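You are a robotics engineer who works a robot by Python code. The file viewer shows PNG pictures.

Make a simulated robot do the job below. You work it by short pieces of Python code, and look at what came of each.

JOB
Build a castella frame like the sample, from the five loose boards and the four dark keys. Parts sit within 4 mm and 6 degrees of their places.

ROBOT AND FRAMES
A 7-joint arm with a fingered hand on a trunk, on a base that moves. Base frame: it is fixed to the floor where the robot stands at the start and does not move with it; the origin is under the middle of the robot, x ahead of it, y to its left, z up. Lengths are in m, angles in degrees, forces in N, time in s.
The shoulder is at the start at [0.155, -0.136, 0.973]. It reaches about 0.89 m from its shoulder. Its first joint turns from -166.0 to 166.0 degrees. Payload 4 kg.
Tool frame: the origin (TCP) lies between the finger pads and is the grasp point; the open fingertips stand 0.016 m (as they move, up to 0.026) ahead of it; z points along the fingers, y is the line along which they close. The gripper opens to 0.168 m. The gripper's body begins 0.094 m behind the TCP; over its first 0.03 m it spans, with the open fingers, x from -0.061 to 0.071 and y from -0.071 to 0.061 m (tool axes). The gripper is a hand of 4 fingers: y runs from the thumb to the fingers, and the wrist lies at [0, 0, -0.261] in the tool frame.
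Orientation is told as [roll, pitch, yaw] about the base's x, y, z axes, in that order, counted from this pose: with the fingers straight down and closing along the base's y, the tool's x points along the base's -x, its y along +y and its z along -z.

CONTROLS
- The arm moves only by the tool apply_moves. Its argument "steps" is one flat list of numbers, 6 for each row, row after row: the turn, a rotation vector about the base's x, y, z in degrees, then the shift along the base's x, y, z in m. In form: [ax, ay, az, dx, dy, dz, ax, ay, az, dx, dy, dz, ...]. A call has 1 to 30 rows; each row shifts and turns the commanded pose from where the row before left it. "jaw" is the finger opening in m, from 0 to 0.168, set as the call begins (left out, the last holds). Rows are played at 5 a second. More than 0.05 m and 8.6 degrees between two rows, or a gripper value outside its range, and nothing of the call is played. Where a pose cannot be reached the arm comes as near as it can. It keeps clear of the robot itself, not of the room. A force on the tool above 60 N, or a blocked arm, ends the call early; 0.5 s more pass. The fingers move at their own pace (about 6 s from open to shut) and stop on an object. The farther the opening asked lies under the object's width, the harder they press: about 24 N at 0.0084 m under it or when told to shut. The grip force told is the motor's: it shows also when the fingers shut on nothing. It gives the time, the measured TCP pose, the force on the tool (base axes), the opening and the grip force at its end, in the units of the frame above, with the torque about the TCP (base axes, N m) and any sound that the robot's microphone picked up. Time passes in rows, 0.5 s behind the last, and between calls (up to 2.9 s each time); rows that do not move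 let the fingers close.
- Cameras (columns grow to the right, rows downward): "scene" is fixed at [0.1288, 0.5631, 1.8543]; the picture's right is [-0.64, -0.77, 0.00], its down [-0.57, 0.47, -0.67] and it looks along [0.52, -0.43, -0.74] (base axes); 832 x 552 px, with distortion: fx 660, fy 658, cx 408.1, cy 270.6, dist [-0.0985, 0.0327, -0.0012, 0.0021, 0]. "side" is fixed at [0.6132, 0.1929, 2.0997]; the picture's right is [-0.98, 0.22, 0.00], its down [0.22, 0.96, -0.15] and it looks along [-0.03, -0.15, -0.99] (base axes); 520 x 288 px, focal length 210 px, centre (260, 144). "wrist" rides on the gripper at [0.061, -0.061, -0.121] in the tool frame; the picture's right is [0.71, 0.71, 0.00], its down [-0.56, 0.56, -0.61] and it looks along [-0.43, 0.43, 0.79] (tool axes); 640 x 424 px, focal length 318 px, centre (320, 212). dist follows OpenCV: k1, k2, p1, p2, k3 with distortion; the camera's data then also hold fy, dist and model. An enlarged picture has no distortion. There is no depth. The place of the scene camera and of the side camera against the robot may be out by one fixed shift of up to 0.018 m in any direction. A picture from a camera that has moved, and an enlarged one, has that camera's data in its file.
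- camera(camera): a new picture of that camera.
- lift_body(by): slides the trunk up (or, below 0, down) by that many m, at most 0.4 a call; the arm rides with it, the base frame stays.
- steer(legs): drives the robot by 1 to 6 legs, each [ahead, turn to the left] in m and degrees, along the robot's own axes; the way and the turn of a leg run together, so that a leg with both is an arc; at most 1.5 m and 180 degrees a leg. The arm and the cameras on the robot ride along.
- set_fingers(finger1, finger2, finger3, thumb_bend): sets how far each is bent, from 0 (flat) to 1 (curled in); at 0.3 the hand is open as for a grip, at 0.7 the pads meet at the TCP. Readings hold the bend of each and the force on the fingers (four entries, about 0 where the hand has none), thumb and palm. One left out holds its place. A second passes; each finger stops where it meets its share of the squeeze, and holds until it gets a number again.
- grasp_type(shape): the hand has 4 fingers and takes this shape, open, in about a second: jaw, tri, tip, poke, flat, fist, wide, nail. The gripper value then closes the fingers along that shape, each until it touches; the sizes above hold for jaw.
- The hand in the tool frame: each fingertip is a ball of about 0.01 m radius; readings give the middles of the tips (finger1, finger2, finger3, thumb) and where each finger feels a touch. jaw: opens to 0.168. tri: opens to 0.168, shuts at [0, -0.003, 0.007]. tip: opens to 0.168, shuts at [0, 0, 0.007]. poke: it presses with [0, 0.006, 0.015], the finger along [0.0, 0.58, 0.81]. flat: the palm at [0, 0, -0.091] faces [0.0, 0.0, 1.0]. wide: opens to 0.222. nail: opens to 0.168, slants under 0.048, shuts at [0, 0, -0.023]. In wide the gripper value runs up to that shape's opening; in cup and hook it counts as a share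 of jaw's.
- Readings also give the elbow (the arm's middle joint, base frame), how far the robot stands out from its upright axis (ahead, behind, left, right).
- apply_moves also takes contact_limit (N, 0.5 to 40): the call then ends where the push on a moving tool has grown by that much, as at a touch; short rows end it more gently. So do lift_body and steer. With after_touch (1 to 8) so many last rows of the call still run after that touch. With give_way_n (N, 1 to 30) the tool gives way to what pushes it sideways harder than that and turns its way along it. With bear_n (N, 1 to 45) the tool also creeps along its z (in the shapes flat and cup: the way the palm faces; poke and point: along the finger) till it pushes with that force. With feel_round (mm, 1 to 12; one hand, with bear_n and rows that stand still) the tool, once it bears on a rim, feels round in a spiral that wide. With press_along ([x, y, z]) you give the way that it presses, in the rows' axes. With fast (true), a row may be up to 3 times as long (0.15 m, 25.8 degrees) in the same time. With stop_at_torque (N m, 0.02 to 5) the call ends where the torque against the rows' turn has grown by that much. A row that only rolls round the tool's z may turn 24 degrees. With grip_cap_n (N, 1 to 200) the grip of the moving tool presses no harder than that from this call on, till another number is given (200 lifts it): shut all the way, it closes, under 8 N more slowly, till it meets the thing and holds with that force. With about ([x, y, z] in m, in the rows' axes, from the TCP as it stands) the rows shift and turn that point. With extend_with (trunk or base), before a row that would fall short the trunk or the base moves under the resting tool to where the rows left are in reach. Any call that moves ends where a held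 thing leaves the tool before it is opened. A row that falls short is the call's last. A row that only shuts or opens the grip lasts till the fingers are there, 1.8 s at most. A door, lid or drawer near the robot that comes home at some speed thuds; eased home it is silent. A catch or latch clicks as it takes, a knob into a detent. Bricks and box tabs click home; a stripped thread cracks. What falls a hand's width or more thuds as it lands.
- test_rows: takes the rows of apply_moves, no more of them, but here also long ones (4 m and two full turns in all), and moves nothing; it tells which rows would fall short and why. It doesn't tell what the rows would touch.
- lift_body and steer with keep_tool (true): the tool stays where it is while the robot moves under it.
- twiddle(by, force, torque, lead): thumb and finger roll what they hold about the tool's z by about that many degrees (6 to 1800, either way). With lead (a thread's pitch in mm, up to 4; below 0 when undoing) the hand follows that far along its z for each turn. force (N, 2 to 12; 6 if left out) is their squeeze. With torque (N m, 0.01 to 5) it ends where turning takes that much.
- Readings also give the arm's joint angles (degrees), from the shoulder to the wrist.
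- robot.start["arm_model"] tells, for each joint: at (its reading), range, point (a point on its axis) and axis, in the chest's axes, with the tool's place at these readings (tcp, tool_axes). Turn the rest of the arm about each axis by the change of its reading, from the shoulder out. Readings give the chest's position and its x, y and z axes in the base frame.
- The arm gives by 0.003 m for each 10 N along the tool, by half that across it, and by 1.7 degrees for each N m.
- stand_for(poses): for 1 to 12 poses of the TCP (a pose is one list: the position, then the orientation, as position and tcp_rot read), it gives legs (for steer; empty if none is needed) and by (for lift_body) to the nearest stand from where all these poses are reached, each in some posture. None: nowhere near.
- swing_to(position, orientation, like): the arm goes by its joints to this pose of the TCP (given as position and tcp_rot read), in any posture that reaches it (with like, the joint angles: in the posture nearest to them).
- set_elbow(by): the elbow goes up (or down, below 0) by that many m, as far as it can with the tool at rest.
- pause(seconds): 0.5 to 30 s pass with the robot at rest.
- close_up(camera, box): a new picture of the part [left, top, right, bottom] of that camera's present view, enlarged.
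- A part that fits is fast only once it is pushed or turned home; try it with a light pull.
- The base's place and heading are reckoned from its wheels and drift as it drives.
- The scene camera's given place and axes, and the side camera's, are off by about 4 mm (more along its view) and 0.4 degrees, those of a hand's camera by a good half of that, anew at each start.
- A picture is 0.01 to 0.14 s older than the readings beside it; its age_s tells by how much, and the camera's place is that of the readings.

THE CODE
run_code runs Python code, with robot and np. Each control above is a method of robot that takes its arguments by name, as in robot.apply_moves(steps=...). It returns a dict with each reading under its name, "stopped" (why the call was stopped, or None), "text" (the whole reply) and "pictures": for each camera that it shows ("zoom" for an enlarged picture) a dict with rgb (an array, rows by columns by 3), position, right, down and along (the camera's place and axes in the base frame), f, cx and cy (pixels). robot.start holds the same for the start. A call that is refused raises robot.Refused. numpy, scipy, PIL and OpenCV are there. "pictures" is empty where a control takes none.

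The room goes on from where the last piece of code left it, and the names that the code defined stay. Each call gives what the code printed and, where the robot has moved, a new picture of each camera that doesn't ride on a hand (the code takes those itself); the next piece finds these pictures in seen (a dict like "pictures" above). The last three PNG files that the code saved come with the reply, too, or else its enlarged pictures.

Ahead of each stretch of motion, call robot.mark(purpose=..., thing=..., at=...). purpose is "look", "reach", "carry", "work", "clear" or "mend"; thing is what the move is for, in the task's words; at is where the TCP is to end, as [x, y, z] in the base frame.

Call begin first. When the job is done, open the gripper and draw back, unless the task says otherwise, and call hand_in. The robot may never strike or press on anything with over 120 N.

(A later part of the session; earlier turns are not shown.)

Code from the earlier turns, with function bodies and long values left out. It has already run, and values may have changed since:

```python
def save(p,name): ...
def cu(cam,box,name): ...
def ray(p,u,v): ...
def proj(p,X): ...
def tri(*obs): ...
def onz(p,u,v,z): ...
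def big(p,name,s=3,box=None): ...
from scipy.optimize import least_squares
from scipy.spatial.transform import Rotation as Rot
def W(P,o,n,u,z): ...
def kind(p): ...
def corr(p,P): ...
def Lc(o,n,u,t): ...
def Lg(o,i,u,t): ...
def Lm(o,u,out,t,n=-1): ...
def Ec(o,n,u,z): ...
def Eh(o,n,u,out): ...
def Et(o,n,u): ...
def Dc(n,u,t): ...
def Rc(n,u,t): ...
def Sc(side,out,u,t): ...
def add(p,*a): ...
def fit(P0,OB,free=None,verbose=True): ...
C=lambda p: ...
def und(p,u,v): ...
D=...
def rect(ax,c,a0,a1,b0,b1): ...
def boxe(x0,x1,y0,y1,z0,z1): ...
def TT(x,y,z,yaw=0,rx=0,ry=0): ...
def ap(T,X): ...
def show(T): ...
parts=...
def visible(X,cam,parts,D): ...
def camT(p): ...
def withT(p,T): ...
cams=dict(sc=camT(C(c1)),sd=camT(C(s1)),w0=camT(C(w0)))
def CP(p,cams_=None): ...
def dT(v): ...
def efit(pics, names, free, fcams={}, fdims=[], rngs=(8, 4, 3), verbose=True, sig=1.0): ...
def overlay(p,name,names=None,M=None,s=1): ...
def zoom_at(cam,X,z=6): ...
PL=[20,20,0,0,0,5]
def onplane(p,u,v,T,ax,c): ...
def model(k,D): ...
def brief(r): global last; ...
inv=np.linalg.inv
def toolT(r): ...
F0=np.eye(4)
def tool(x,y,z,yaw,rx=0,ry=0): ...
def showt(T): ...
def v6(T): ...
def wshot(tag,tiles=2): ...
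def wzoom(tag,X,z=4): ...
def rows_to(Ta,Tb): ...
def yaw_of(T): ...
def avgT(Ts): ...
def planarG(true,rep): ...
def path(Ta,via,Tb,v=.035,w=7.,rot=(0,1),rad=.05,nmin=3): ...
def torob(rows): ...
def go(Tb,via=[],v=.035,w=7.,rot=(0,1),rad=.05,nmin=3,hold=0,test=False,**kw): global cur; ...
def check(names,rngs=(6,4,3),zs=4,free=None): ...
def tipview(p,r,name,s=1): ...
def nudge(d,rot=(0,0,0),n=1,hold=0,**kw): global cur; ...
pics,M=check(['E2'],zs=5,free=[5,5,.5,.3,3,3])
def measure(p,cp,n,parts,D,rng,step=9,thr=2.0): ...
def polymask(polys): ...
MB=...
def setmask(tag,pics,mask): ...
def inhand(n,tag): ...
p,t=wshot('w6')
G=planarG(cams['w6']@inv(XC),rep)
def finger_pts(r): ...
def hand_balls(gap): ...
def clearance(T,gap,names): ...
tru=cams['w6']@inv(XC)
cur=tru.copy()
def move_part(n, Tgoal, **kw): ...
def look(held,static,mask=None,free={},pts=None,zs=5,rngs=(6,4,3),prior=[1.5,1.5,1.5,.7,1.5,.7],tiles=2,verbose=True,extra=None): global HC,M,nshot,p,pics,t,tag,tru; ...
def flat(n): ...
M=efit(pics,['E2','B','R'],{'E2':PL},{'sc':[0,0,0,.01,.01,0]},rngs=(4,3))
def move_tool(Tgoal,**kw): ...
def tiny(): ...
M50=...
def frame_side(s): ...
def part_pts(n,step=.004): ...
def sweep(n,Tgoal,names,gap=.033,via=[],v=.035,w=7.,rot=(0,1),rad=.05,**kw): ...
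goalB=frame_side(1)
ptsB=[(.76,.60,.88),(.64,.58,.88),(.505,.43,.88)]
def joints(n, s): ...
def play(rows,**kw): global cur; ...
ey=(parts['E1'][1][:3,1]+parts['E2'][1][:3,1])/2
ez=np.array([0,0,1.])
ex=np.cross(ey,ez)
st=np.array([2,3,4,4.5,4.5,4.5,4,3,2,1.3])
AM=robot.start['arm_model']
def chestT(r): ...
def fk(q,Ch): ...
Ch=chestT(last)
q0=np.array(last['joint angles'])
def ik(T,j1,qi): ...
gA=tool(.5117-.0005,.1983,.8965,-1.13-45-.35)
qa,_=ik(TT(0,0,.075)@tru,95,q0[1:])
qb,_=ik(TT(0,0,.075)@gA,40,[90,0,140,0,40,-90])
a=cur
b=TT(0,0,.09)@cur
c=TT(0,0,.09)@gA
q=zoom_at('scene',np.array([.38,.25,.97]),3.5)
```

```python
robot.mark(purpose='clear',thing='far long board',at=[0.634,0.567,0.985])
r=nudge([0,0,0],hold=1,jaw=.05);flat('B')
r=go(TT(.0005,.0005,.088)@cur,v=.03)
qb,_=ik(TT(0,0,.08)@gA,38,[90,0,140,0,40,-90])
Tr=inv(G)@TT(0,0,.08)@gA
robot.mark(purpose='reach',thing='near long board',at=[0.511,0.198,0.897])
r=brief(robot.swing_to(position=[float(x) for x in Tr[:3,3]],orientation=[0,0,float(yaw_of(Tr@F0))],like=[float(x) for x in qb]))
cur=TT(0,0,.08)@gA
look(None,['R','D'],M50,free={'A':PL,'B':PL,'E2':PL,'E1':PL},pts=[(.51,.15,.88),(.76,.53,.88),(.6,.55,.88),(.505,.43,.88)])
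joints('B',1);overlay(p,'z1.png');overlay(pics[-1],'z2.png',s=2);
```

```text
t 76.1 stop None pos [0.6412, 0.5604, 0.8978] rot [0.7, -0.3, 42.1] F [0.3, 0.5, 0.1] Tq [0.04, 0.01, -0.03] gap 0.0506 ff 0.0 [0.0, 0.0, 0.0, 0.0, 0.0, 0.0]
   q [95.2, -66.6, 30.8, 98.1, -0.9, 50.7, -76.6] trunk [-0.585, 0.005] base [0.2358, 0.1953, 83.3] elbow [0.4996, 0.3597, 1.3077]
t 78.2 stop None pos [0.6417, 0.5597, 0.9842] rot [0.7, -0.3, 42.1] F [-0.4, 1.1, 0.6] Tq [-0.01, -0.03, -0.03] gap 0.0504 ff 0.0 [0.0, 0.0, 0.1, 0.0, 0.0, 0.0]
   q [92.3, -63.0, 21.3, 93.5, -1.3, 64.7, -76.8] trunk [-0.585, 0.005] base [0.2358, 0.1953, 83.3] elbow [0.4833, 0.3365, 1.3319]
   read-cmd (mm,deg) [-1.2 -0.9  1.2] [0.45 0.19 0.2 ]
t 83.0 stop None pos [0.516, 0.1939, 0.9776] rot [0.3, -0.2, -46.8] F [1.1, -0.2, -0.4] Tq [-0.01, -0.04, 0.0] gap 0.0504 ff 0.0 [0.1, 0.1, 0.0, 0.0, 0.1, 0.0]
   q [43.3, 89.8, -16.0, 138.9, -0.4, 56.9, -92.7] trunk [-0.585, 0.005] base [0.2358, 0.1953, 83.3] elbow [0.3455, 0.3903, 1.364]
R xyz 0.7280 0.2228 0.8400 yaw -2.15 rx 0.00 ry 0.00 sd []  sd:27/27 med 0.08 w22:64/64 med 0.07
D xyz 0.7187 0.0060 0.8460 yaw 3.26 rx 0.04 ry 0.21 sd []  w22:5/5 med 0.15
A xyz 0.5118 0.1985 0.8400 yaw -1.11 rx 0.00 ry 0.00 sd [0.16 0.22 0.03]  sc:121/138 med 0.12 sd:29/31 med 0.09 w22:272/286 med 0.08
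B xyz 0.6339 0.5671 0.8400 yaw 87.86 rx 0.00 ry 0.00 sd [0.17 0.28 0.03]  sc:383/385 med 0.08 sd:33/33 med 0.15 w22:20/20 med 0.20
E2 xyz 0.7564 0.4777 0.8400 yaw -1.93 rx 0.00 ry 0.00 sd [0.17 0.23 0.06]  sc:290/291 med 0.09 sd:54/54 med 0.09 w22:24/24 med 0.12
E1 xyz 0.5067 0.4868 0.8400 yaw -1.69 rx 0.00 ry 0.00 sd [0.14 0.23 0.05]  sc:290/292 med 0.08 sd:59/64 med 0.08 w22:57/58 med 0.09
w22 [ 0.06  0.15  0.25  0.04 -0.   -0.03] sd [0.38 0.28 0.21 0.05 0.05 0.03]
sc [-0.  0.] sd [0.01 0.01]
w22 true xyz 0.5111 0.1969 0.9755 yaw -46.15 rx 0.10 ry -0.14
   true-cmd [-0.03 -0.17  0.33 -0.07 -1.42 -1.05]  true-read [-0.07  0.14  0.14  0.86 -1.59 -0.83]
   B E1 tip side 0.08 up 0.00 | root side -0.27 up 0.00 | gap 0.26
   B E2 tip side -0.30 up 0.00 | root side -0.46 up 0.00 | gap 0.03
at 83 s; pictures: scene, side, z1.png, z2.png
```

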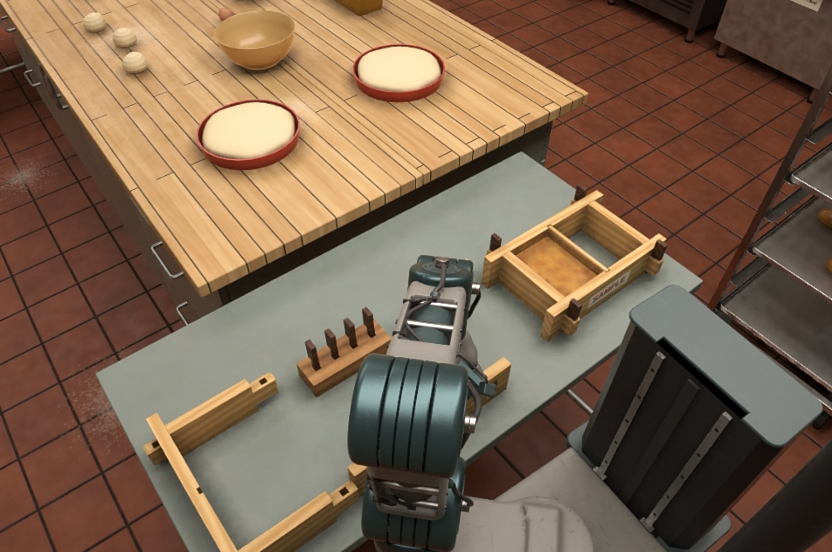

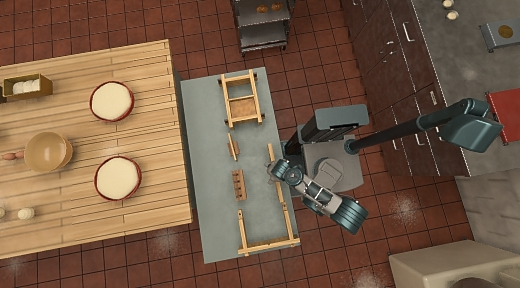

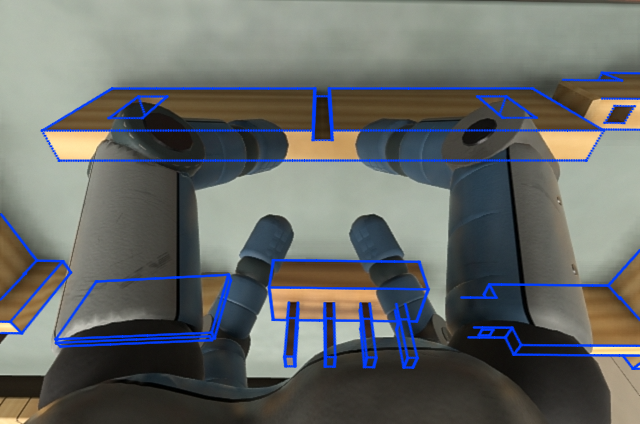

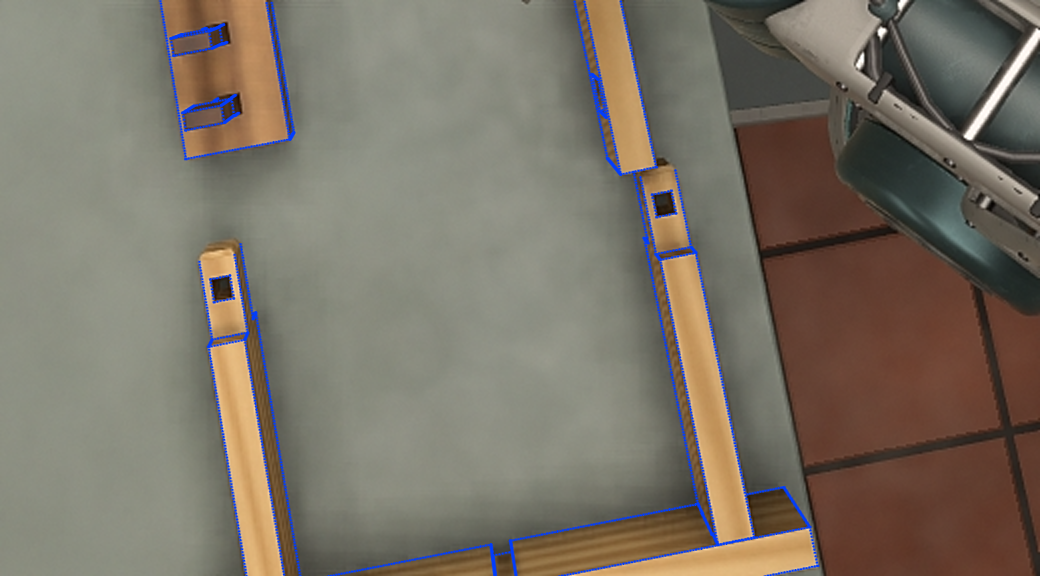

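```python
gA=tool(.5118-.0005,.1985,.8965,-1.11-45-.25)
r=move_tool(gA,v=.016)
ptsA=[(.51,.08,.88),(.73,.33,.88),(.505,.43,.88)]
look(None,['R','E1','E2'],M50,free={'A':PL},pts=ptsA,verbose=False);print(show(parts['A'][1]))
d=gA[:3,3]-tru[:3,3];print(d);assert np.abs(d).max()<.0025 and abs(parts['A'][1][0,3]-.5118)<.001
r=nudge([d[0],0,0],hold=3,jaw=.022)
HC=inv(cams[tag])@parts['A'][1]
look('A',['R','E1','E2'],MB,pts=ptsA);overlay(p,'z1.png',s=1)
goalA=frame_side(-1);print(show(goalA))
hov=goalA@TT(.054,0,.005)
kw=dict(via=[(.513,.190,.997),(.645,.335,1.0)],rad=[.06,.045],v=.03,w=7.5,rot=(.26,.72))
o=sweep('A',hov,['E1','E2','R','K4','K3','B','D'],**kw)
move_part('A',hov,test=True,**kw)
H_=inv(tru)@parts['A'][1];T=tru.copy()
for i,x in enumerate(path(tru,kw['via'],hov@inv(H_),kw['v'],kw['w'],kw['rot'],kw['rad'])):
    T[:3,:3]=Rot.from_rotvec(np.radians(x[:3])).as_matrix()@T[:3,:3];T[:3,3]+=x[3:];X=ap(T@H_,part_pts('A'));print(i,round(np.hypot(X[:,0]-.239,X[:,1]-.259).min(),3),round(X[:,2].max(),3),end='; ')
```

```text
t 85.0 stop None pos [0.516, 0.1941, 0.8981] rot [-0.3, 0.0, -47.2] F [-0.1, 0.5, -0.1] Tq [0.0, 0.01, 0.01] gap 0.0504 ff 0.2 [0.0, 0.1, 0.1, 0.0, 0.0, 0.0]
   q [45.9, 86.1, -5.3, 147.6, 0.3, 37.7, -91.6] trunk [-0.585, 0.005] base [0.2358, 0.1953, 83.3] elbow [0.3844, 0.3474, 1.3641]
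   read-cmd (mm,deg) [-0.3 -0.6 -0.4] [-0.24  0.05 -0.06]
w23 true xyz 0.5113 0.1978 0.8958 yaw -46.63 rx -0.30 ry 0.05
   true-cmd [-0.21  0.08  0.06 -0.03 -2.09 -1.78]  true-read [-0.04  0.07  0.06  0.3  -1.63 -0.83]
xyz 0.5117 0.1984 0.8400 yaw -1.11 rx 0.00 ry 0.00
[-0.      0.0007  0.0007]
t 86.5 stop None pos [0.5159, 0.1943, 0.8977] rot [-0.4, 0.1, -47.2] F [-0.2, -0.7, 0.1] Tq [-0.05, -0.01, 0.02] gap 0.0356 ff 23.8 [18.9, 19.1, 19.8, 0.0, 20.0, 0.1]
   q [45.9, 86.0, -5.2, 147.7, 0.3, 37.6, -91.6] trunk [-0.583, 0.007] base [0.2358, 0.1953, 83.3] elbow [0.3812, 0.3466, 1.362]
A xyz 0.5116 0.1985 0.8412 yaw -1.06 rx -0.29 ry 0.42 sd [0.26 0.26 0.45 0.09 0.11 0.05]  sc:157/167 med 0.13 sd:39/40 med 0.15 w24:396/436 med 0.20
R xyz 0.7280 0.2228 0.8400 yaw -2.15 rx 0.00 ry 0.00 sd []  sc:121/125 med 0.28 sd:57/58 med 0.10 w24:32/32 med 0.07
E1 xyz 0.5067 0.4868 0.8400 yaw -1.69 rx 0.00 ry 0.00 sd []  sc:202/202 med 0.12 sd:22/25 med 0.08
E2 xyz 0.7564 0.4777 0.8400 yaw -1.93 rx 0.00 ry 0.00 sd []  sc:129/134 med 0.11 sd:10/10 med 0.12 w24:9/9 med 0.19
w24 [ 0.   -0.06  0.14  0.02 -0.05 -0.02] sd [0.36 0.34 0.46 0.08 0.09 0.04]
sc [-0.  0.] sd [0. 0.]
w24 true xyz 0.5113 0.1980 0.8955 yaw -46.58 rx -0.42 ry 0.14
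   true-cmd [-0.22  0.23  0.11 -0.05 -1.9  -2.08]  true-read [-0.05  0.13  0.09  0.32 -1.63 -0.71]
   in hand xyz 0.0007 0.0007 -0.0542 yaw 0.53 rx -0.10 ry 0.02
xyz 0.6288 0.3973 0.8400 yaw -92.09 rx 0.00 ry 0.00
30 rows; least clearance (mm,row) {'E1': (3.0, 0), 'E2': (9.0, 29), 'R': (18.9, 25), 'K4': (22.2, 20), 'K3': (62.3, 20), 'B': (158.1, 29), 'D': (158.1, 0)}
30 rows: every row is in reach
fingertips at the last pose, as now bent (base frame): [[0.649, 0.355, 0.897], [0.647, 0.323, 0.897], [0.615, 0.324, 0.897], [0.617, 0.357, 0.897]]
0 0.264 0.925; 1 0.264 0.932; 2 0.264 0.943; 3 0.264 0.956; 4 0.265 0.969; 5 0.266 0.983; 6 0.269 0.995; 7 0.274 1.007; 8 0.283 1.015; 9 0.291 1.021; 10 0.29 1.024; 11 0.282 1.024; 12 0.266 1.024; 13 0.248 1.025; 14 0.233 1.025; 15 0.22 1.025; 16 0.213 1.025; 17 0.211 1.025; 18 0.216 1.025; 19 0.226 1.023; 20 0.237 1.018; 21 0.244 1.008; 22 0.246 0.996; 23 0.245 0.983; 24 0.243 0.97; 25 0.241 0.957; 26 0.24 0.944; 27 0.238 0.933; 28 0.237 0.927; 29 0.237 0.925;
at 87 s; pictures: scene, side, z1.png
```

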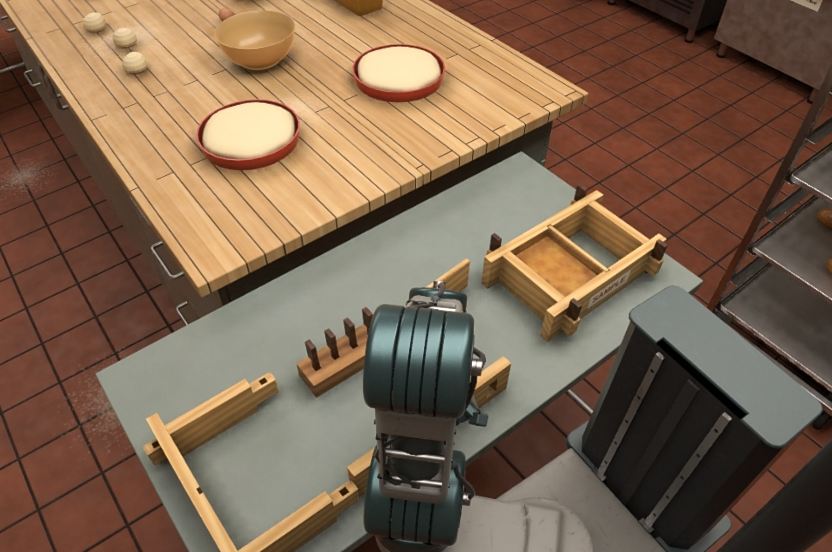

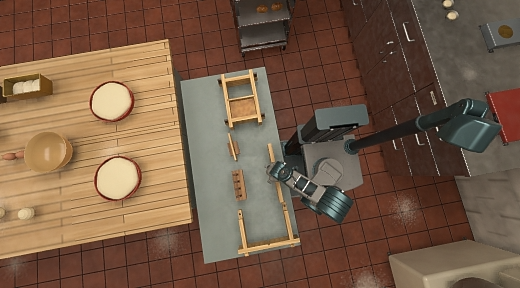

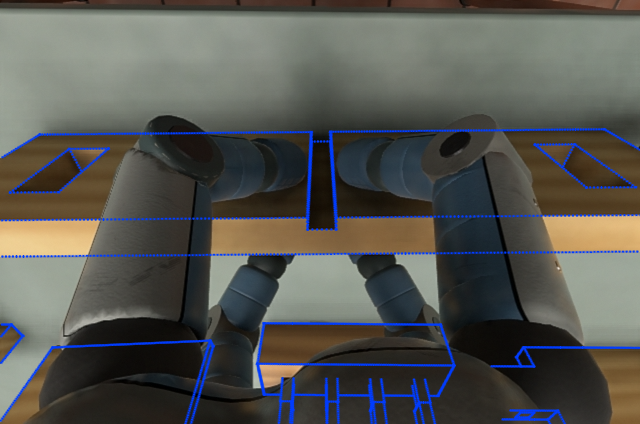

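```python
def prof(n,a,b,ramp=2.5):
    i=np.arange(n)+.5;s=np.clip(np.minimum(i-a,b-i)/ramp,0,1);return s/s.sum()
def sweep_rows(n,rows,names,gap=.033):
    H=inv(tru)@parts[n][1] if n else np.eye(4);T=tru.copy();o={};Bs=hand_balls(gap);dj=9
    if n: X=ap(H,part_pts(n,.002 if n[0]=='K' else .004));Bs=np.r_[Bs,np.c_[X,np.zeros(len(X))]]
    for i,r in enumerate(np.repeat(rows/3,3,0)):
        T[:3,:3]=Rot.from_rotvec(np.radians(r[:3])).as_matrix()@T[:3,:3];T[:3,3]+=r[3:];X=ap(T,Bs[:,:3]);dj=min(dj,(np.hypot(X[:,0]-.239,X[:,1]-.259)-Bs[:,3]).min())
        for m in names:
            k,Tp=parts[m];x=ap(inv(Tp),X);d=round(1e3*float(min((np.linalg.norm(x-np.clip(x,b[0::2],b[1::2]),axis=1)-Bs[:,3]).min() for b in model(k,D)[1])),1)
            if m not in o or d<o[m][0]: o[m]=(d,i//3)
    print(len(rows),'rows; max step',np.linalg.norm(rows[:,3:],axis=1).max().round(4),np.linalg.norm(rows[:,:3],axis=1).max().round(2),'least clearance',o,'to J1',round(dj,3));return o
dl=rows_to(tru,hov@inv(H_));n=29
rows=np.zeros((n,6));rows[:,:3]=prof(n,8,22)[:,None]*dl[:3]
rows[:,3]=prof(n,2,15,4)*.141+prof(n,19,28)*(dl[3]-.141)
rows[:,4]=prof(n,0,4)*-.004+prof(n,7,20,4)*(dl[4]+.004)
rows[:,5]=prof(n,0,9,3)*.098+prof(n,20,29,3)*(dl[5]-.098)
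o=sweep_rows('A',rows,['E1','E2','R','K4','K3','B','D'])
assert o['E1'][0]>=2.9 and min(o[k][0] for k in o if k!='E1')>7
robot.mark(purpose='carry',thing='near long board',at=[0.627,0.348,0.896])
r=play(rows)
ptsA=[(.75,.36,.88),(.63,.35,.88),(.505,.39,.88)]
look('A',['E1','E2','R'],MB,pts=ptsA)
print('err',v6(inv(goalA)@parts['A'][1]));joints('A',-1);overlay(p,'z1.png',s=2);overlay(pics[-1],'z2.png',s=2);
```

```text
29 rows; max step 0.0216 7.85 least clearance {'E1': (3.1, 0), 'E2': (8.7, 24), 'R': (21.8, 26), 'K4': (41.5, 26), 'K3': (66.7, 13), 'B': (138.1, 15), 'D': (110.4, 9)} to J1 0.218
t 92.8 stop None pos [0.6316, 0.3391, 0.9028] rot [0.2, 0.1, -137.9] F [0.5, -0.1, -1.8] Tq [0.02, 0.02, 0.04] gap 0.0358 ff 23.8 [20.0, 19.8, 19.6, 0.0, 19.6, 0.0]
   q [18.6, 76.4, 14.1, 122.2, 0.0, 43.5, 36.2] trunk [-0.583, 0.007] base [0.2358, 0.1953, 83.3] elbow [0.4124, 0.3852, 1.346]
A xyz 0.6255 0.3462 0.8463 yaw -91.85 rx 0.09 ry 0.14 sd [0.12 0.13 0.14 0.11 0.09 0.04]  sc:223/254 med 0.15 sd:71/79 med 0.10 w25:333/375 med 0.15
E1 xyz 0.5067 0.4868 0.8400 yaw -1.69 rx 0.00 ry 0.00 sd []  sc:190/190 med 0.08 sd:20/20 med 0.07 w25:87/87 med 0.21
E2 xyz 0.7564 0.4777 0.8400 yaw -1.93 rx 0.00 ry 0.00 sd []  sc:223/223 med 0.12 sd:42/42 med 0.13 w25:72/72 med 0.21
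R xyz 0.7280 0.2228 0.8400 yaw -2.15 rx 0.00 ry 0.00 sd []  sc:2/3 med 0.68 sd:39/39 med 0.15 w25:9/10 med 0.56
w25 [ 0.16 -0.18  0.27  0.03 -0.02 -0.03] sd [0.43 0.23 0.12 0.09 0.1  0.05]
sc [-0.01 -0.  ] sd [0. 0.]
w25 true xyz 0.6247 0.3468 0.9003 yaw -137.29 rx 0.05 ry 0.16
   true-cmd [ 0.33  0.16  0.44 -1.52  0.84 -0.98]  true-read [ 0.17  0.06  0.14 -0.77  1.02 -1.27]
   in hand xyz 0.0006 0.0008 -0.0541 yaw 0.44 rx -0.07 ry 0.07
err [51.18 -1.41  6.28  0.09  0.14  0.24]
   A E1 tip side 2.01 up -6.14 | root side 1.89 up -6.25 | gap 52.08
   A E2 tip side 1.40 up -6.51 | root side 1.46 up -6.62 | gap 51.02
at 93 s; pictures: scene, side, z1.png, z2.png
```

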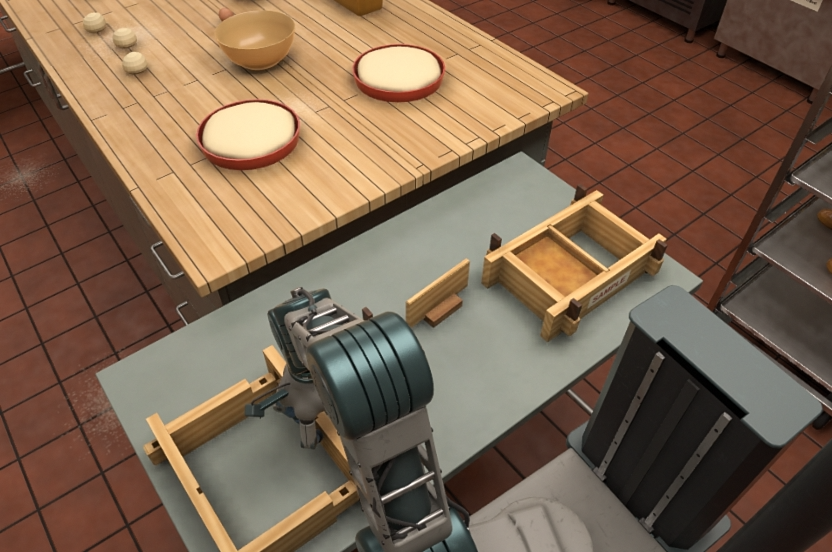

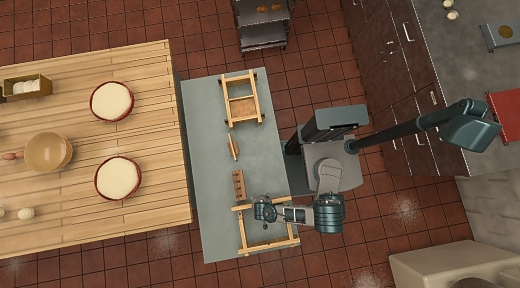

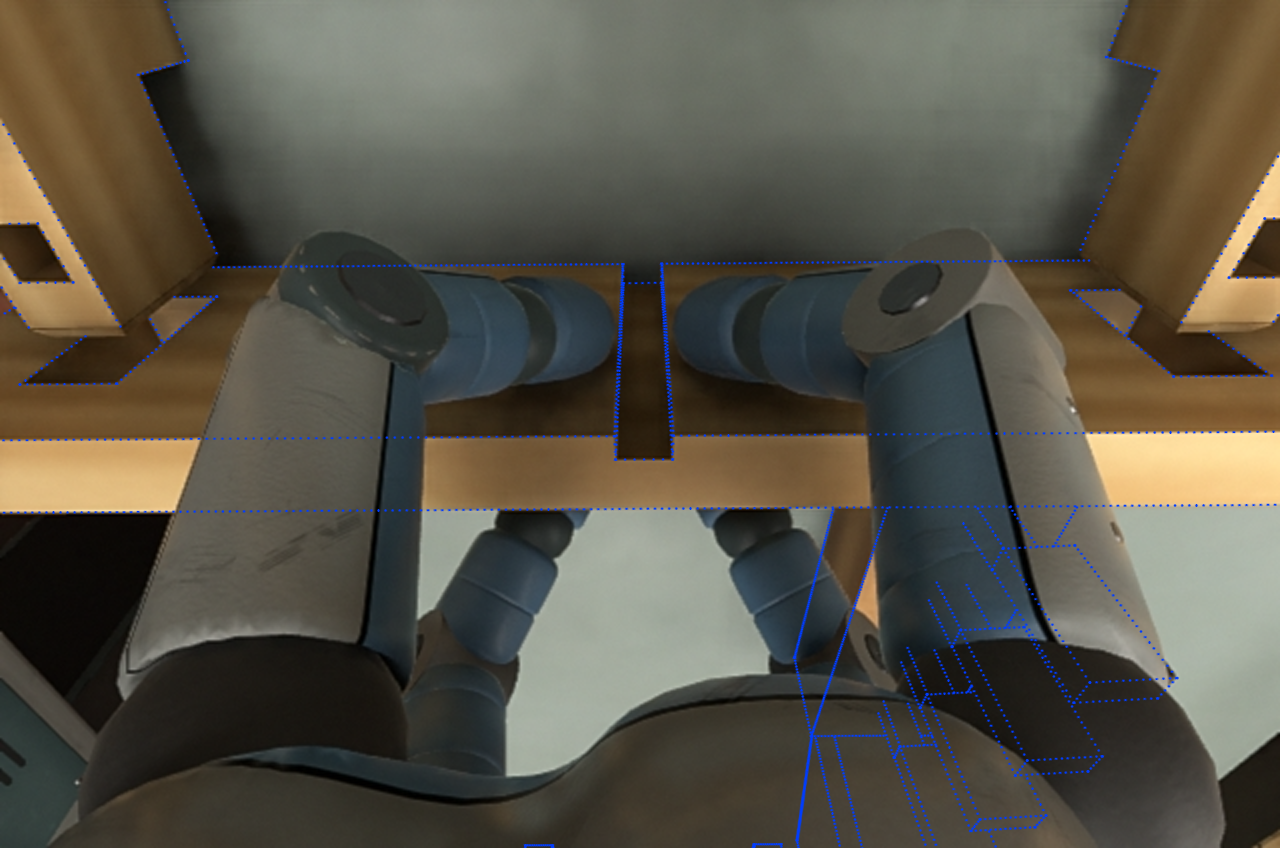

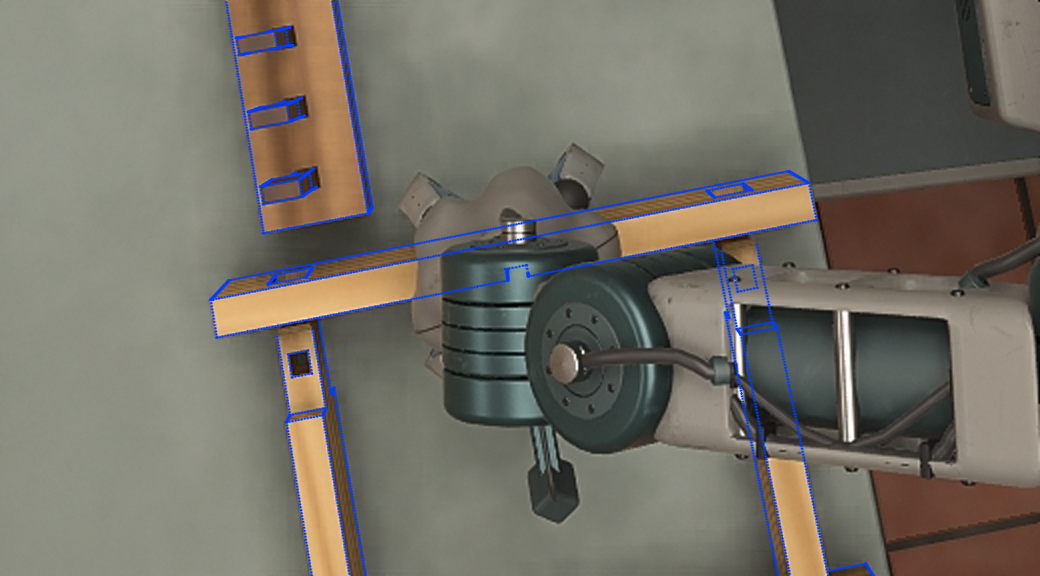

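```python
r=move_part('A',goalA@TT(.047,.0002,.0003,.1),nmin=4,hold=1)
look('A',['E1','E2','R'],MB,pts=ptsA,prior=[.5,.5,.5,.3,.5,.3])
print('err',v6(inv(goalA)@parts['A'][1]));joints('A',-1);overlay(p,'z1.png',s=2);
```

```text
t 94.3 stop None pos [0.6337, 0.3458, 0.8962] rot [0.1, 0.2, -138.4] F [0.2, -1.2, -2.5] Tq [-0.01, 0.05, -0.01] gap 0.0358 ff 23.8 [20.1, 19.8, 19.7, 0.1, 19.4, 0.0]
   q [18.3, 75.9, 15.3, 122.0, 0.0, 42.5, 37.5] trunk [-0.583, 0.007] base [0.2358, 0.1953, 83.3] elbow [0.4153, 0.3873, 1.343]
   read-cmd (mm,deg) [-0.5  1.7 -0.1] [ 0.46  0.01 -0.08]
A xyz 0.6272 0.3509 0.8400 yaw -92.36 rx 0.01 ry 0.11 sd [0.13 0.13 0.14 0.1  0.09 0.04]  sc:239/269 med 0.15 sd:73/79 med 0.11 w26:319/351 med 0.17
E1 xyz 0.5067 0.4868 0.8400 yaw -1.69 rx 0.00 ry 0.00 sd []  sc:191/191 med 0.08 sd:20/20 med 0.06 w26:87/87 med 0.23
E2 xyz 0.7564 0.4777 0.8400 yaw -1.93 rx 0.00 ry 0.00 sd []  sc:209/230 med 0.13 sd:42/42 med 0.12 w26:77/77 med 0.18
R xyz 0.7280 0.2228 0.8400 yaw -2.15 rx 0.00 ry 0.00 sd []  sc:5/11 med 1.11 sd:39/39 med 0.13 w26:9/9 med 0.56
w26 [-0.03 -0.01 -0.13  0.01 -0.03 -0.03] sd [0.42 0.24 0.11 0.09 0.09 0.05]
sc [-0.01 -0.  ] sd [0. 0.]
w26 true xyz 0.6264 0.3516 0.8940 yaw -137.80 rx 0.05 ry 0.13
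   true-cmd [ 0.45  0.1   0.07 -1.66  1.36 -1.29]  true-read [ 0.11  0.07  0.11 -0.29  0.72 -0.31]
   in hand xyz 0.0007 0.0007 -0.0541 yaw 0.44 rx -0.11 ry 0.05
err [46.4   0.05 -0.02  0.01  0.11 -0.26]
   A E1 tip side 0.36 up 0.02 | root side -0.14 up -0.06 | gap 46.19
   A E2 tip side -0.25 up -0.04 | root side -0.57 up -0.12 | gap 47.35
at 94 s; pictures: scene, side, z1.png
```

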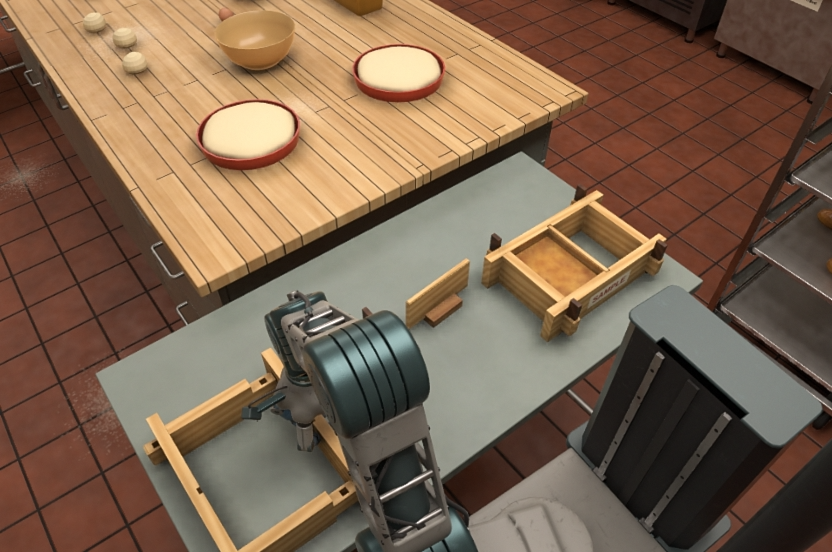

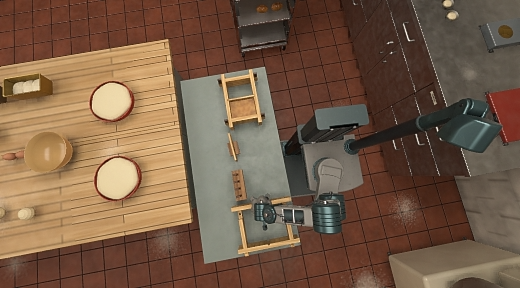

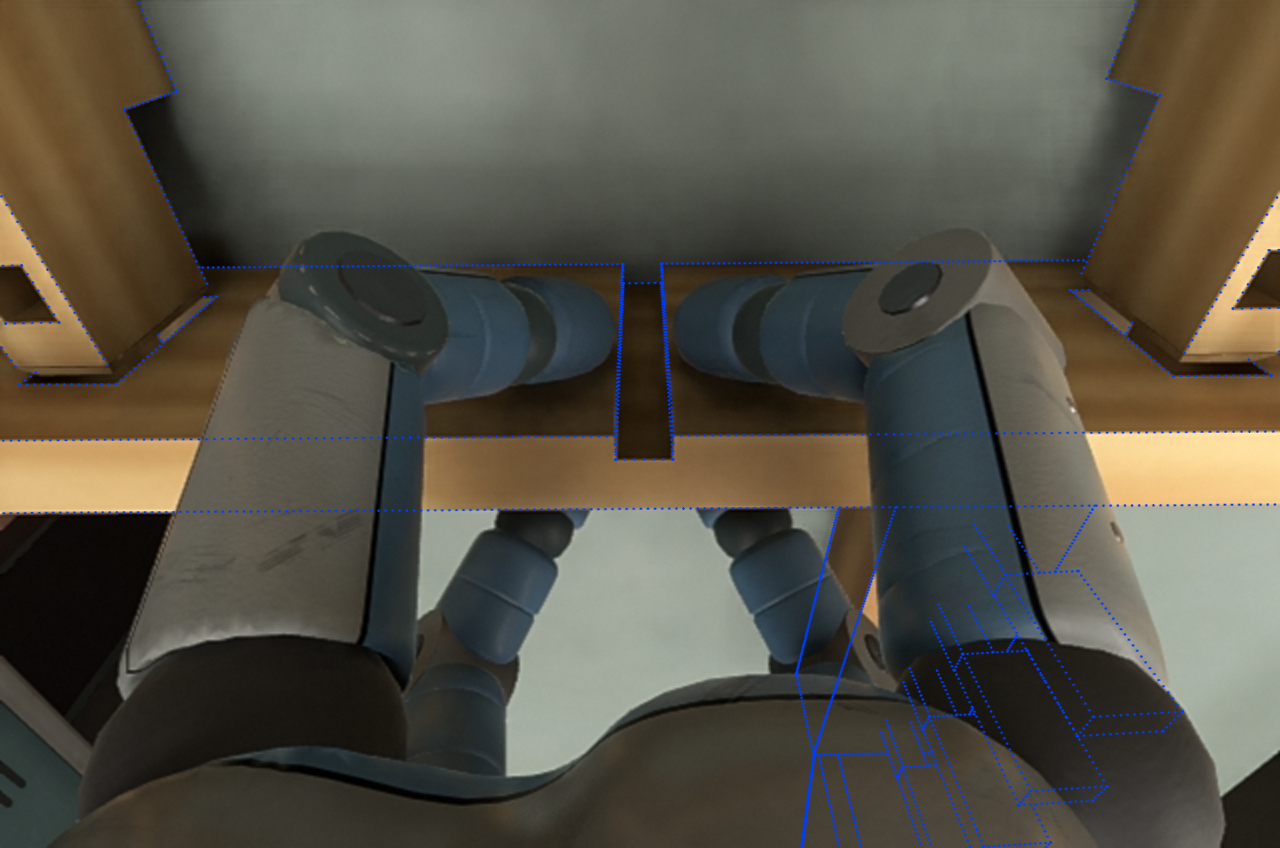

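```python
ey=(parts['E1'][1][:3,1]+parts['E2'][1][:3,1])/2;ex=np.cross(ey,ez)
robot.mark(purpose='work',thing='near long board onto the tenons',at=[0.628,0.399,0.894])
r=play([np.r_[0,0,.02,ey*a*1e-3] for a in (1,1.5,2,2,2.5,3,3)],contact_limit=8)
y0=[parts[e][1][1,3] for e in ('E1','E2')]
EF={'E1':[1,3,0,0,0,.5],'E2':[1,3,0,0,0,.5],'B':[3,1,0,0,0,.5]};ptsA=[(.75,.38,.88),(.66,.55,.88),(.505,.41,.88)]
look('A',['R'],MB,free=EF,pts=ptsA,prior=[.5,.5,.5,.3,.5,.3]);joints('A',-1)
good=[(abs(np.concatenate([m['r'] for m in M if m['n']==e]))<1).mean() for e in ('E1','E2','A')];print(good)
overlay(p,'z1.png',s=1)
assert min(good)>.8 and all(abs(parts[e][1][1,3]-y)<.001 for e,y in zip(('E1','E2'),y0))
goalA=frame_side(-1);e=v6(inv(goalA)@parts['A'][1]);print(e)
st=np.array([2,3,4,4.5,4.5,4.5,4,3,2,1.3,1]);st=st/st.sum()*(e[0]+.3+1.5)
r=play([np.r_[0,0,-e[5]/11,ey*a*1e-3-(ex*e[1]/3*1e-3)*(i<3)] for i,a in enumerate(st)],contact_limit=12)
for k in ('E1','E2','B'): parts[k][1][:3,3]+=ey*.001
look('A',['R'],MB,free=EF,pts=ptsA,prior=[.5,.5,.5,.3,1,.3]);joints('A',-1);joints('B',1)
overlay(p,'z2.png',s=2);overlay(pics[-1],'z3.png',s=2);
```

```text
t 96.2 stop None pos [0.6353, 0.3585, 0.8967] rot [0.1, 0.2, -138.4] F [-0.8, 0.0, -1.7] Tq [0.03, 0.01, 0.03] gap 0.0359 ff 24.3 [20.3, 19.8, 20.0, 0.0, 19.6, 0.0]
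   q [17.3, 74.6, 15.6, 121.5, 0.1, 42.7, 39.9] trunk [-0.583, 0.007] base [0.2358, 0.1953, 83.3] elbow [0.4114, 0.3917, 1.3424]
A xyz 0.6283 0.3652 0.8403 yaw -92.36 rx 0.09 ry 0.13 sd [0.17 0.19 0.16 0.1  0.09 0.04]  sc:172/193 med 0.10 sd:77/81 med 0.09 w27:313/342 med 0.14
R xyz 0.7280 0.2228 0.8400 yaw -2.15 rx 0.00 ry 0.00 sd []  sc:4/10 med 1.23 sd:14/14 med 0.12 w27:8/9 med 0.56
E1 xyz 0.5066 0.4869 0.8400 yaw -1.72 rx 0.00 ry 0.00 sd [0.14 0.2  0.07]  sc:220/220 med 0.08 sd:26/29 med 0.10 w27:99/99 med 0.19
E2 xyz 0.7566 0.4775 0.8400 yaw -1.73 rx 0.00 ry 0.00 sd [0.17 0.21 0.06]  sc:211/230 med 0.10 sd:61/61 med 0.06 w27:93/95 med 0.19
B xyz 0.6339 0.5671 0.8400 yaw 87.85 rx 0.00 ry 0.00 sd [0.14 0.39 0.05]  sc:232/234 med 0.07 sd:82/84 med 0.12
w27 [-0.03  0.09 -0.21  0.01 -0.05 -0.04] sd [0.44 0.26 0.15 0.09 0.09 0.05]
sc [-0. -0.] sd [0.01 0.01]
w27 true xyz 0.6274 0.3658 0.8943 yaw -137.79 rx 0.11 ry 0.16
   true-cmd [ 0.42  0.04 -0.06 -1.07  0.61 -1.04]  true-read [ 0.03  0.06  0.17 -1.    1.28 -0.42]
   in hand xyz 0.0006 0.0007 -0.0540 yaw 0.44 rx -0.10 ry 0.10
   A E1 tip side -0.23 up -0.07 | root side -0.72 up -0.17 | gap 31.92
   A E2 tip side -0.04 up -0.45 | root side -0.52 up -0.55 | gap 32.81
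[np.float64(0.9913793103448276), np.float64(0.9455958549222798), np.float64(0.9123376623376623)]
[31.98  0.45  0.26  0.09  0.13 -0.2 ]
t 98.9 stop None pos [0.6339, 0.3918, 0.897] rot [0.2, 0.0, -138.0] F [0.5, -1.8, 0.2] Tq [-0.03, -0.02, 0.0] gap 0.0364 ff 24.0 [19.8, 20.4, 20.8, 0.0, 19.8, 0.1]
   q [14.7, 71.7, 16.3, 120.5, 0.2, 43.0, 44.8] trunk [-0.583, 0.007] base [0.2358, 0.1953, 83.3] elbow [0.4121, 0.402, 1.3419]
A xyz 0.6281 0.3980 0.8400 yaw -92.00 rx 0.02 ry 0.03 sd [0.18 0.18 0.18 0.08 0.1  0.04]  sc:207/222 med 0.12 sd:64/71 med 0.08 w28:278/311 med 0.15
R xyz 0.7280 0.2228 0.8400 yaw -2.15 rx 0.00 ry 0.00 sd []  sd:14/14 med 0.11 w28:12/12 med 0.38
E1 xyz 0.5063 0.4873 0.8400 yaw -1.99 rx 0.00 ry 0.00 sd [0.14 0.25 0.08]  sc:184/186 med 0.07 sd:25/27 med 0.12 w28:82/83 med 0.24
E2 xyz 0.7564 0.4786 0.8400 yaw -1.97 rx 0.00 ry 0.00 sd [0.17 0.22 0.08]  sc:173/178 med 0.10 sd:53/55 med 0.05 w28:70/71 med 0.16
B xyz 0.6339 0.5676 0.8400 yaw 88.00 rx 0.00 ry 0.00 sd [0.15 0.39 0.05]  sc:233/234 med 0.12 sd:80/83 med 0.12
w28 [-0.01 -0.07  0.02 -0.01  0.02  0.  ] sd [0.36 0.28 0.16 0.1  0.08 0.05]
sc [-0. -0.] sd [0.01 0.01]
w28 true xyz 0.6273 0.3987 0.8940 yaw -137.40 rx 0.13 ry 0.06
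   true-cmd [ 0.34  0.1   0.13 -1.8  -0.29 -1.36]  true-read [ 0.04 -0.01  0.13  0.04  0.61 -0.88]
   in hand xyz 0.0006 0.0007 -0.0540 yaw 0.40 rx -0.12 ry 0.08
   A E1 tip side 0.15 up 0.09 | root side 0.14 up 0.07 | gap 0.31
   A E2 tip side 0.42 up 0.03 | root side 0.40 up 0.01 | gap 0.37
   B E1 tip side -0.24 up 0.00 | root side -0.24 up 0.00 | gap 0.07
   B E2 tip side -0.42 up 0.00 | root side -0.44 up 0.00 | gap 0.02
at 99 s; pictures: scene, side, z1.png, z2.png, z3.png
```

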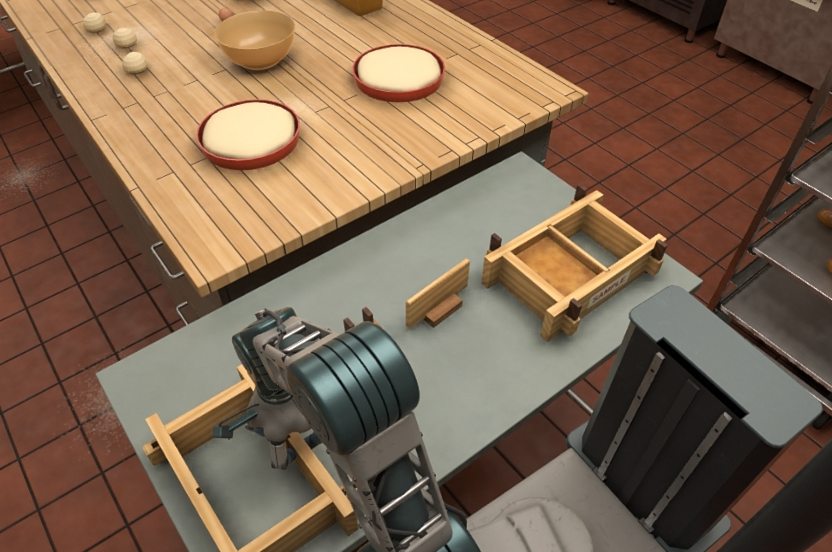

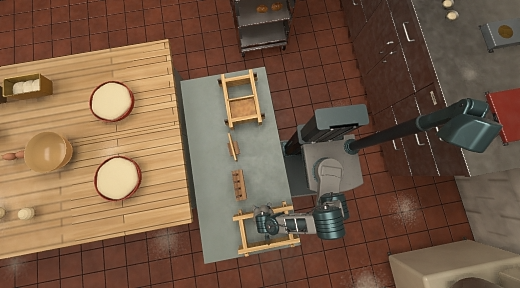

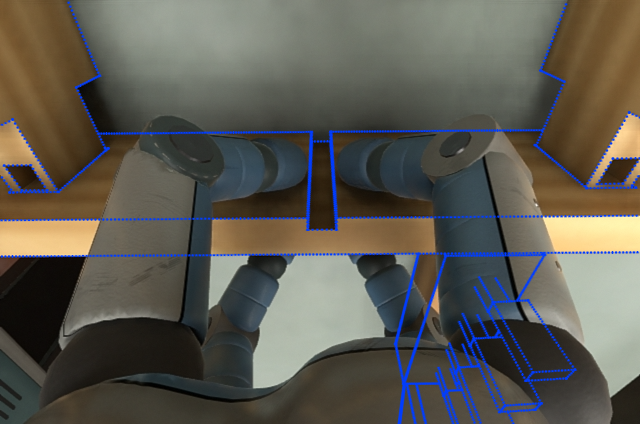

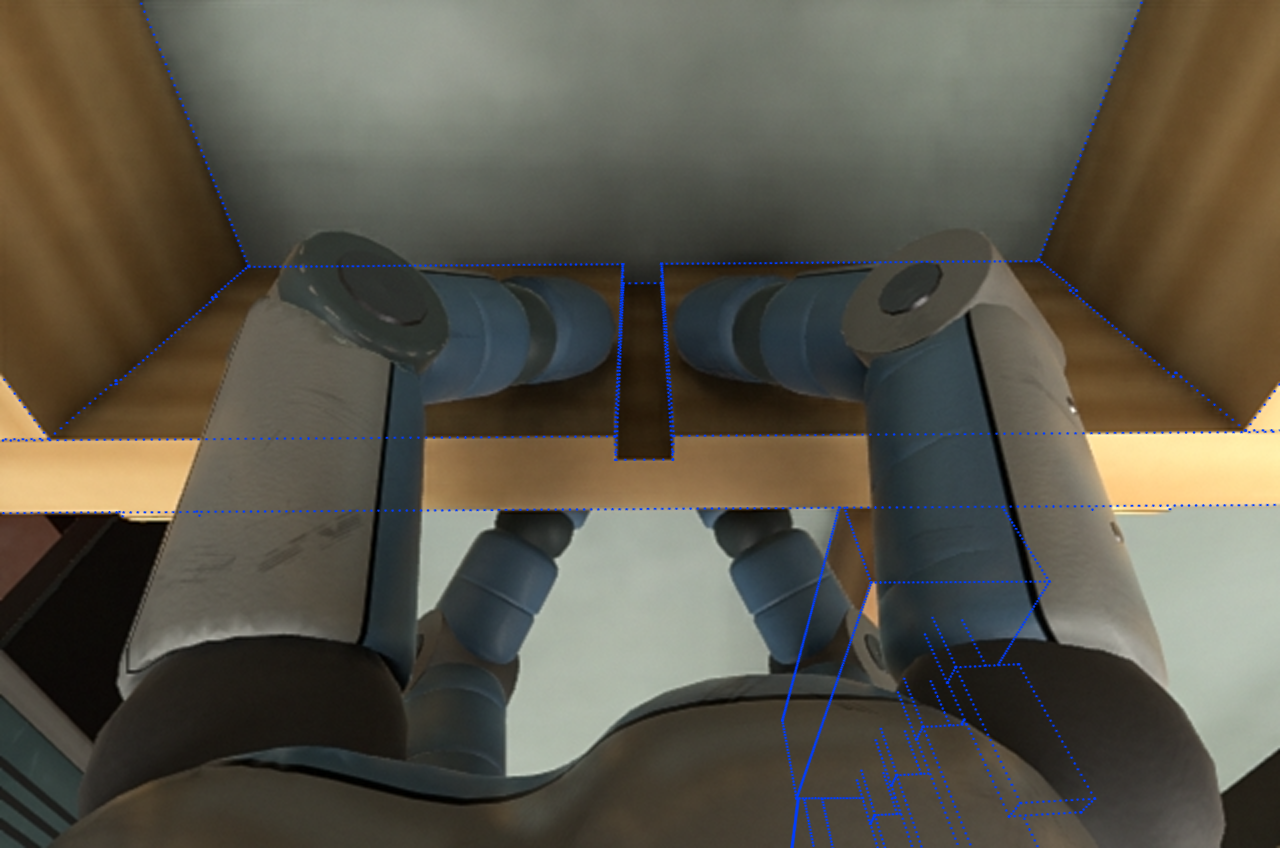

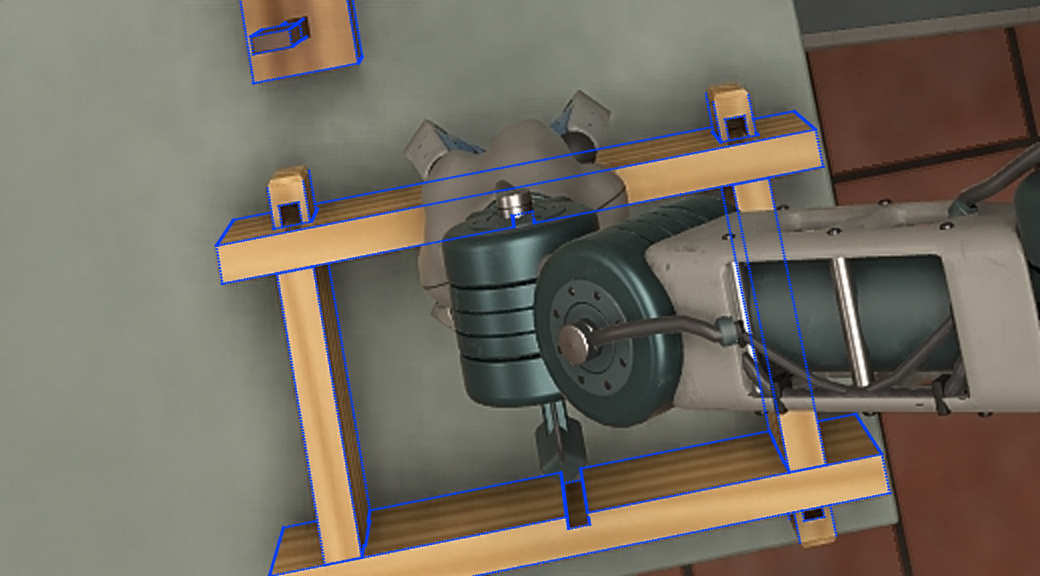

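```python
HF=F0@TT(0,0,0,45);GC=TT(.0008,.0008,-.007,.4)
def grasp_pose(Tg): return Tg@inv(GC)@inv(HF)      # Tg: grip centre frame, x = way the wrist camera looks
def key_grasp(n,s): return grasp_pose(parts[n][1]@TT(.0058,0,.042-.009,-90*s))
gK=key_grasp('K4',1);print(showt(gK),[clearance(gK,g,['K4','K3','R','A','E2']) for g in (.05,.036,.02)])
robot.mark(purpose='clear',thing='near long board',at=[0.627,0.399,0.97])
r=nudge([0,0,0],hold=1,jaw=.05);flat('A')
hv=TT(*(parts['K4'][1][:3,2]*.03))@gK
kw=dict(via=[(cur[0,3],cur[1,3],.99)],rad=.05,v=.028,rot=(.3,1))
o=sweep(None,hv,['A','E2','K4','K3'],gap=.05,**dict(kw,via=[(tru[0,3],tru[1,3],.99)]))
robot.mark(purpose='reach',thing='first key',at=[float(x) for x in gK[:3,3].round(3)])
r=move_tool(hv,**kw)
FRM={n:[2,2,0,0,0,.5] for n in ('A','B','E1','E2')}
look(None,['R','K1','K2','K3'],M50,free=dict(FRM,K4=[1,1,.3,.5,.5,1]),pts=[(.74,.33,.89),(.72,.54,.88),(.54,.43,.88)])
joints('A',-1);joints('B',1);overlay(p,'z1.png',s=2);
```

```text
xyz 0.7392 0.2833 0.9381 yaw -137.06 rx -1.99 ry -1.74 [{'K4': 14.1, 'K3': 7.2, 'R': 41.4, 'A': 61.7, 'E2': 51.5}, {'K4': 7.2, 'K3': 5.7, 'R': 41.6, 'A': 65.3, 'E2': 54.9}, {'K4': -0.3, 'K3': 6.7, 'R': 41.8, 'A': 69.5, 'E2': 59.0}]
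t 100.2 stop None pos [0.6346, 0.3927, 0.8962] rot [0.2, 0.1, -137.9] F [-0.3, -0.5, -0.1] Tq [-0.05, -0.01, 0.02] gap 0.0498 ff 0.1 [0.0, 0.0, 0.0, 0.0, 0.0, 0.0]
   q [14.7, 71.6, 16.3, 120.5, 0.1, 42.9, 44.9] trunk [-0.583, 0.007] base [0.2358, 0.1953, 83.3] elbow [0.411, 0.4045, 1.3413]
12 rows; least clearance (mm,row) {'A': (4.4, 0), 'E2': (58.3, 0), 'K4': (15.3, 9), 'K3': (18.7, 11)}
t 103.0 stop None pos [0.7482, 0.2769, 0.9703] rot [-1.7, -1.8, -137.7] F [0.0, 0.1, 0.5] Tq [0.0, 0.06, -0.01] gap 0.0496 ff 0.1 [0.1, 0.1, 0.1, 0.0, 0.0, 0.0]
   q [36.4, 60.6, 24.5, 91.3, 1.5, 66.6, 32.9] trunk [-0.583, 0.007] base [0.2358, 0.1953, 83.3] elbow [0.4939, 0.3477, 1.3253]
   read-cmd (mm,deg) [ 0.2  0.5 -0.1] [ 0.09 -0.05 -0.07]
R xyz 0.7280 0.2228 0.8400 yaw -2.15 rx 0.00 ry 0.00 sd []  sc:67/70 med 0.32 sd:4/4 med 0.12 w29:98/98 med 0.22
K1 xyz 0.7279 0.1628 0.8982 yaw -1.90 rx 0.08 ry 2.66 sd []  w29:17/20 med 0.60
K2 xyz 0.7293 0.2028 0.8982 yaw -1.82 rx 0.18 ry 2.61 sd []  w29:24/26 med 0.39
K3 xyz 0.7308 0.2428 0.8983 yaw -1.70 rx 0.21 ry 2.63 sd []  w29:30/32 med 0.44
A xyz 0.6280 0.3979 0.8400 yaw -91.99 rx 0.00 ry 0.00 sd [0.12 0.21 0.03]  sc:337/346 med 0.13 sd:10/12 med 0.17
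B xyz 0.6339 0.5675 0.8400 yaw 88.01 rx 0.00 ry 0.00 sd [0.12 0.3  0.04]  sc:240/241 med 0.13 sd:74/77 med 0.26
E1 xyz 0.5063 0.4871 0.8400 yaw -2.00 rx 0.00 ry 0.00 sd [0.13 0.28 0.08]  sc:164/164 med 0.05 sd:37/37 med 0.07
E2 xyz 0.7563 0.4785 0.8400 yaw -1.99 rx 0.00 ry 0.00 sd [0.15 0.2  0.06]  sc:270/277 med 0.11 sd:45/47 med 0.11
K4 xyz 0.7324 0.2829 0.8984 yaw -1.75 rx 0.22 ry 2.66 sd [0.3  0.24 0.27 0.34 0.41 0.79]  sc:35/46 med 0.28 sd:0/3 med 2.19 w29:33/41 med 0.53
w29 [-0.03  0.05 -0.    0.02 -0.   -0.01] sd [0.53 0.48 0.4  0.11 0.12 0.1 ]
sc [-0.    0.01] sd [0.01 0.01]
w29 true xyz 0.7424 0.2858 0.9682 yaw -137.25 rx -1.66 ry -1.85
   true-cmd [ 0.03 -0.04 -0.07  0.04  2.37 -1.21]  true-read [-0.    0.02  0.01 -0.38  1.71 -0.7 ]
   A E1 tip side 0.17 up 0.00 | root side 0.19 up 0.00 | gap 0.26
   A E2 tip side 0.34 up -0.00 | root side 0.34 up -0.00 | gap 0.30
   B E1 tip side -0.29 up 0.00 | root side -0.28 up 0.00 | gap 0.10
   B E2 tip side -0.42 up -0.00 | root side -0.41 up -0.00 | gap 0.05
at 103 s; pictures: scene, side, z1.png
```

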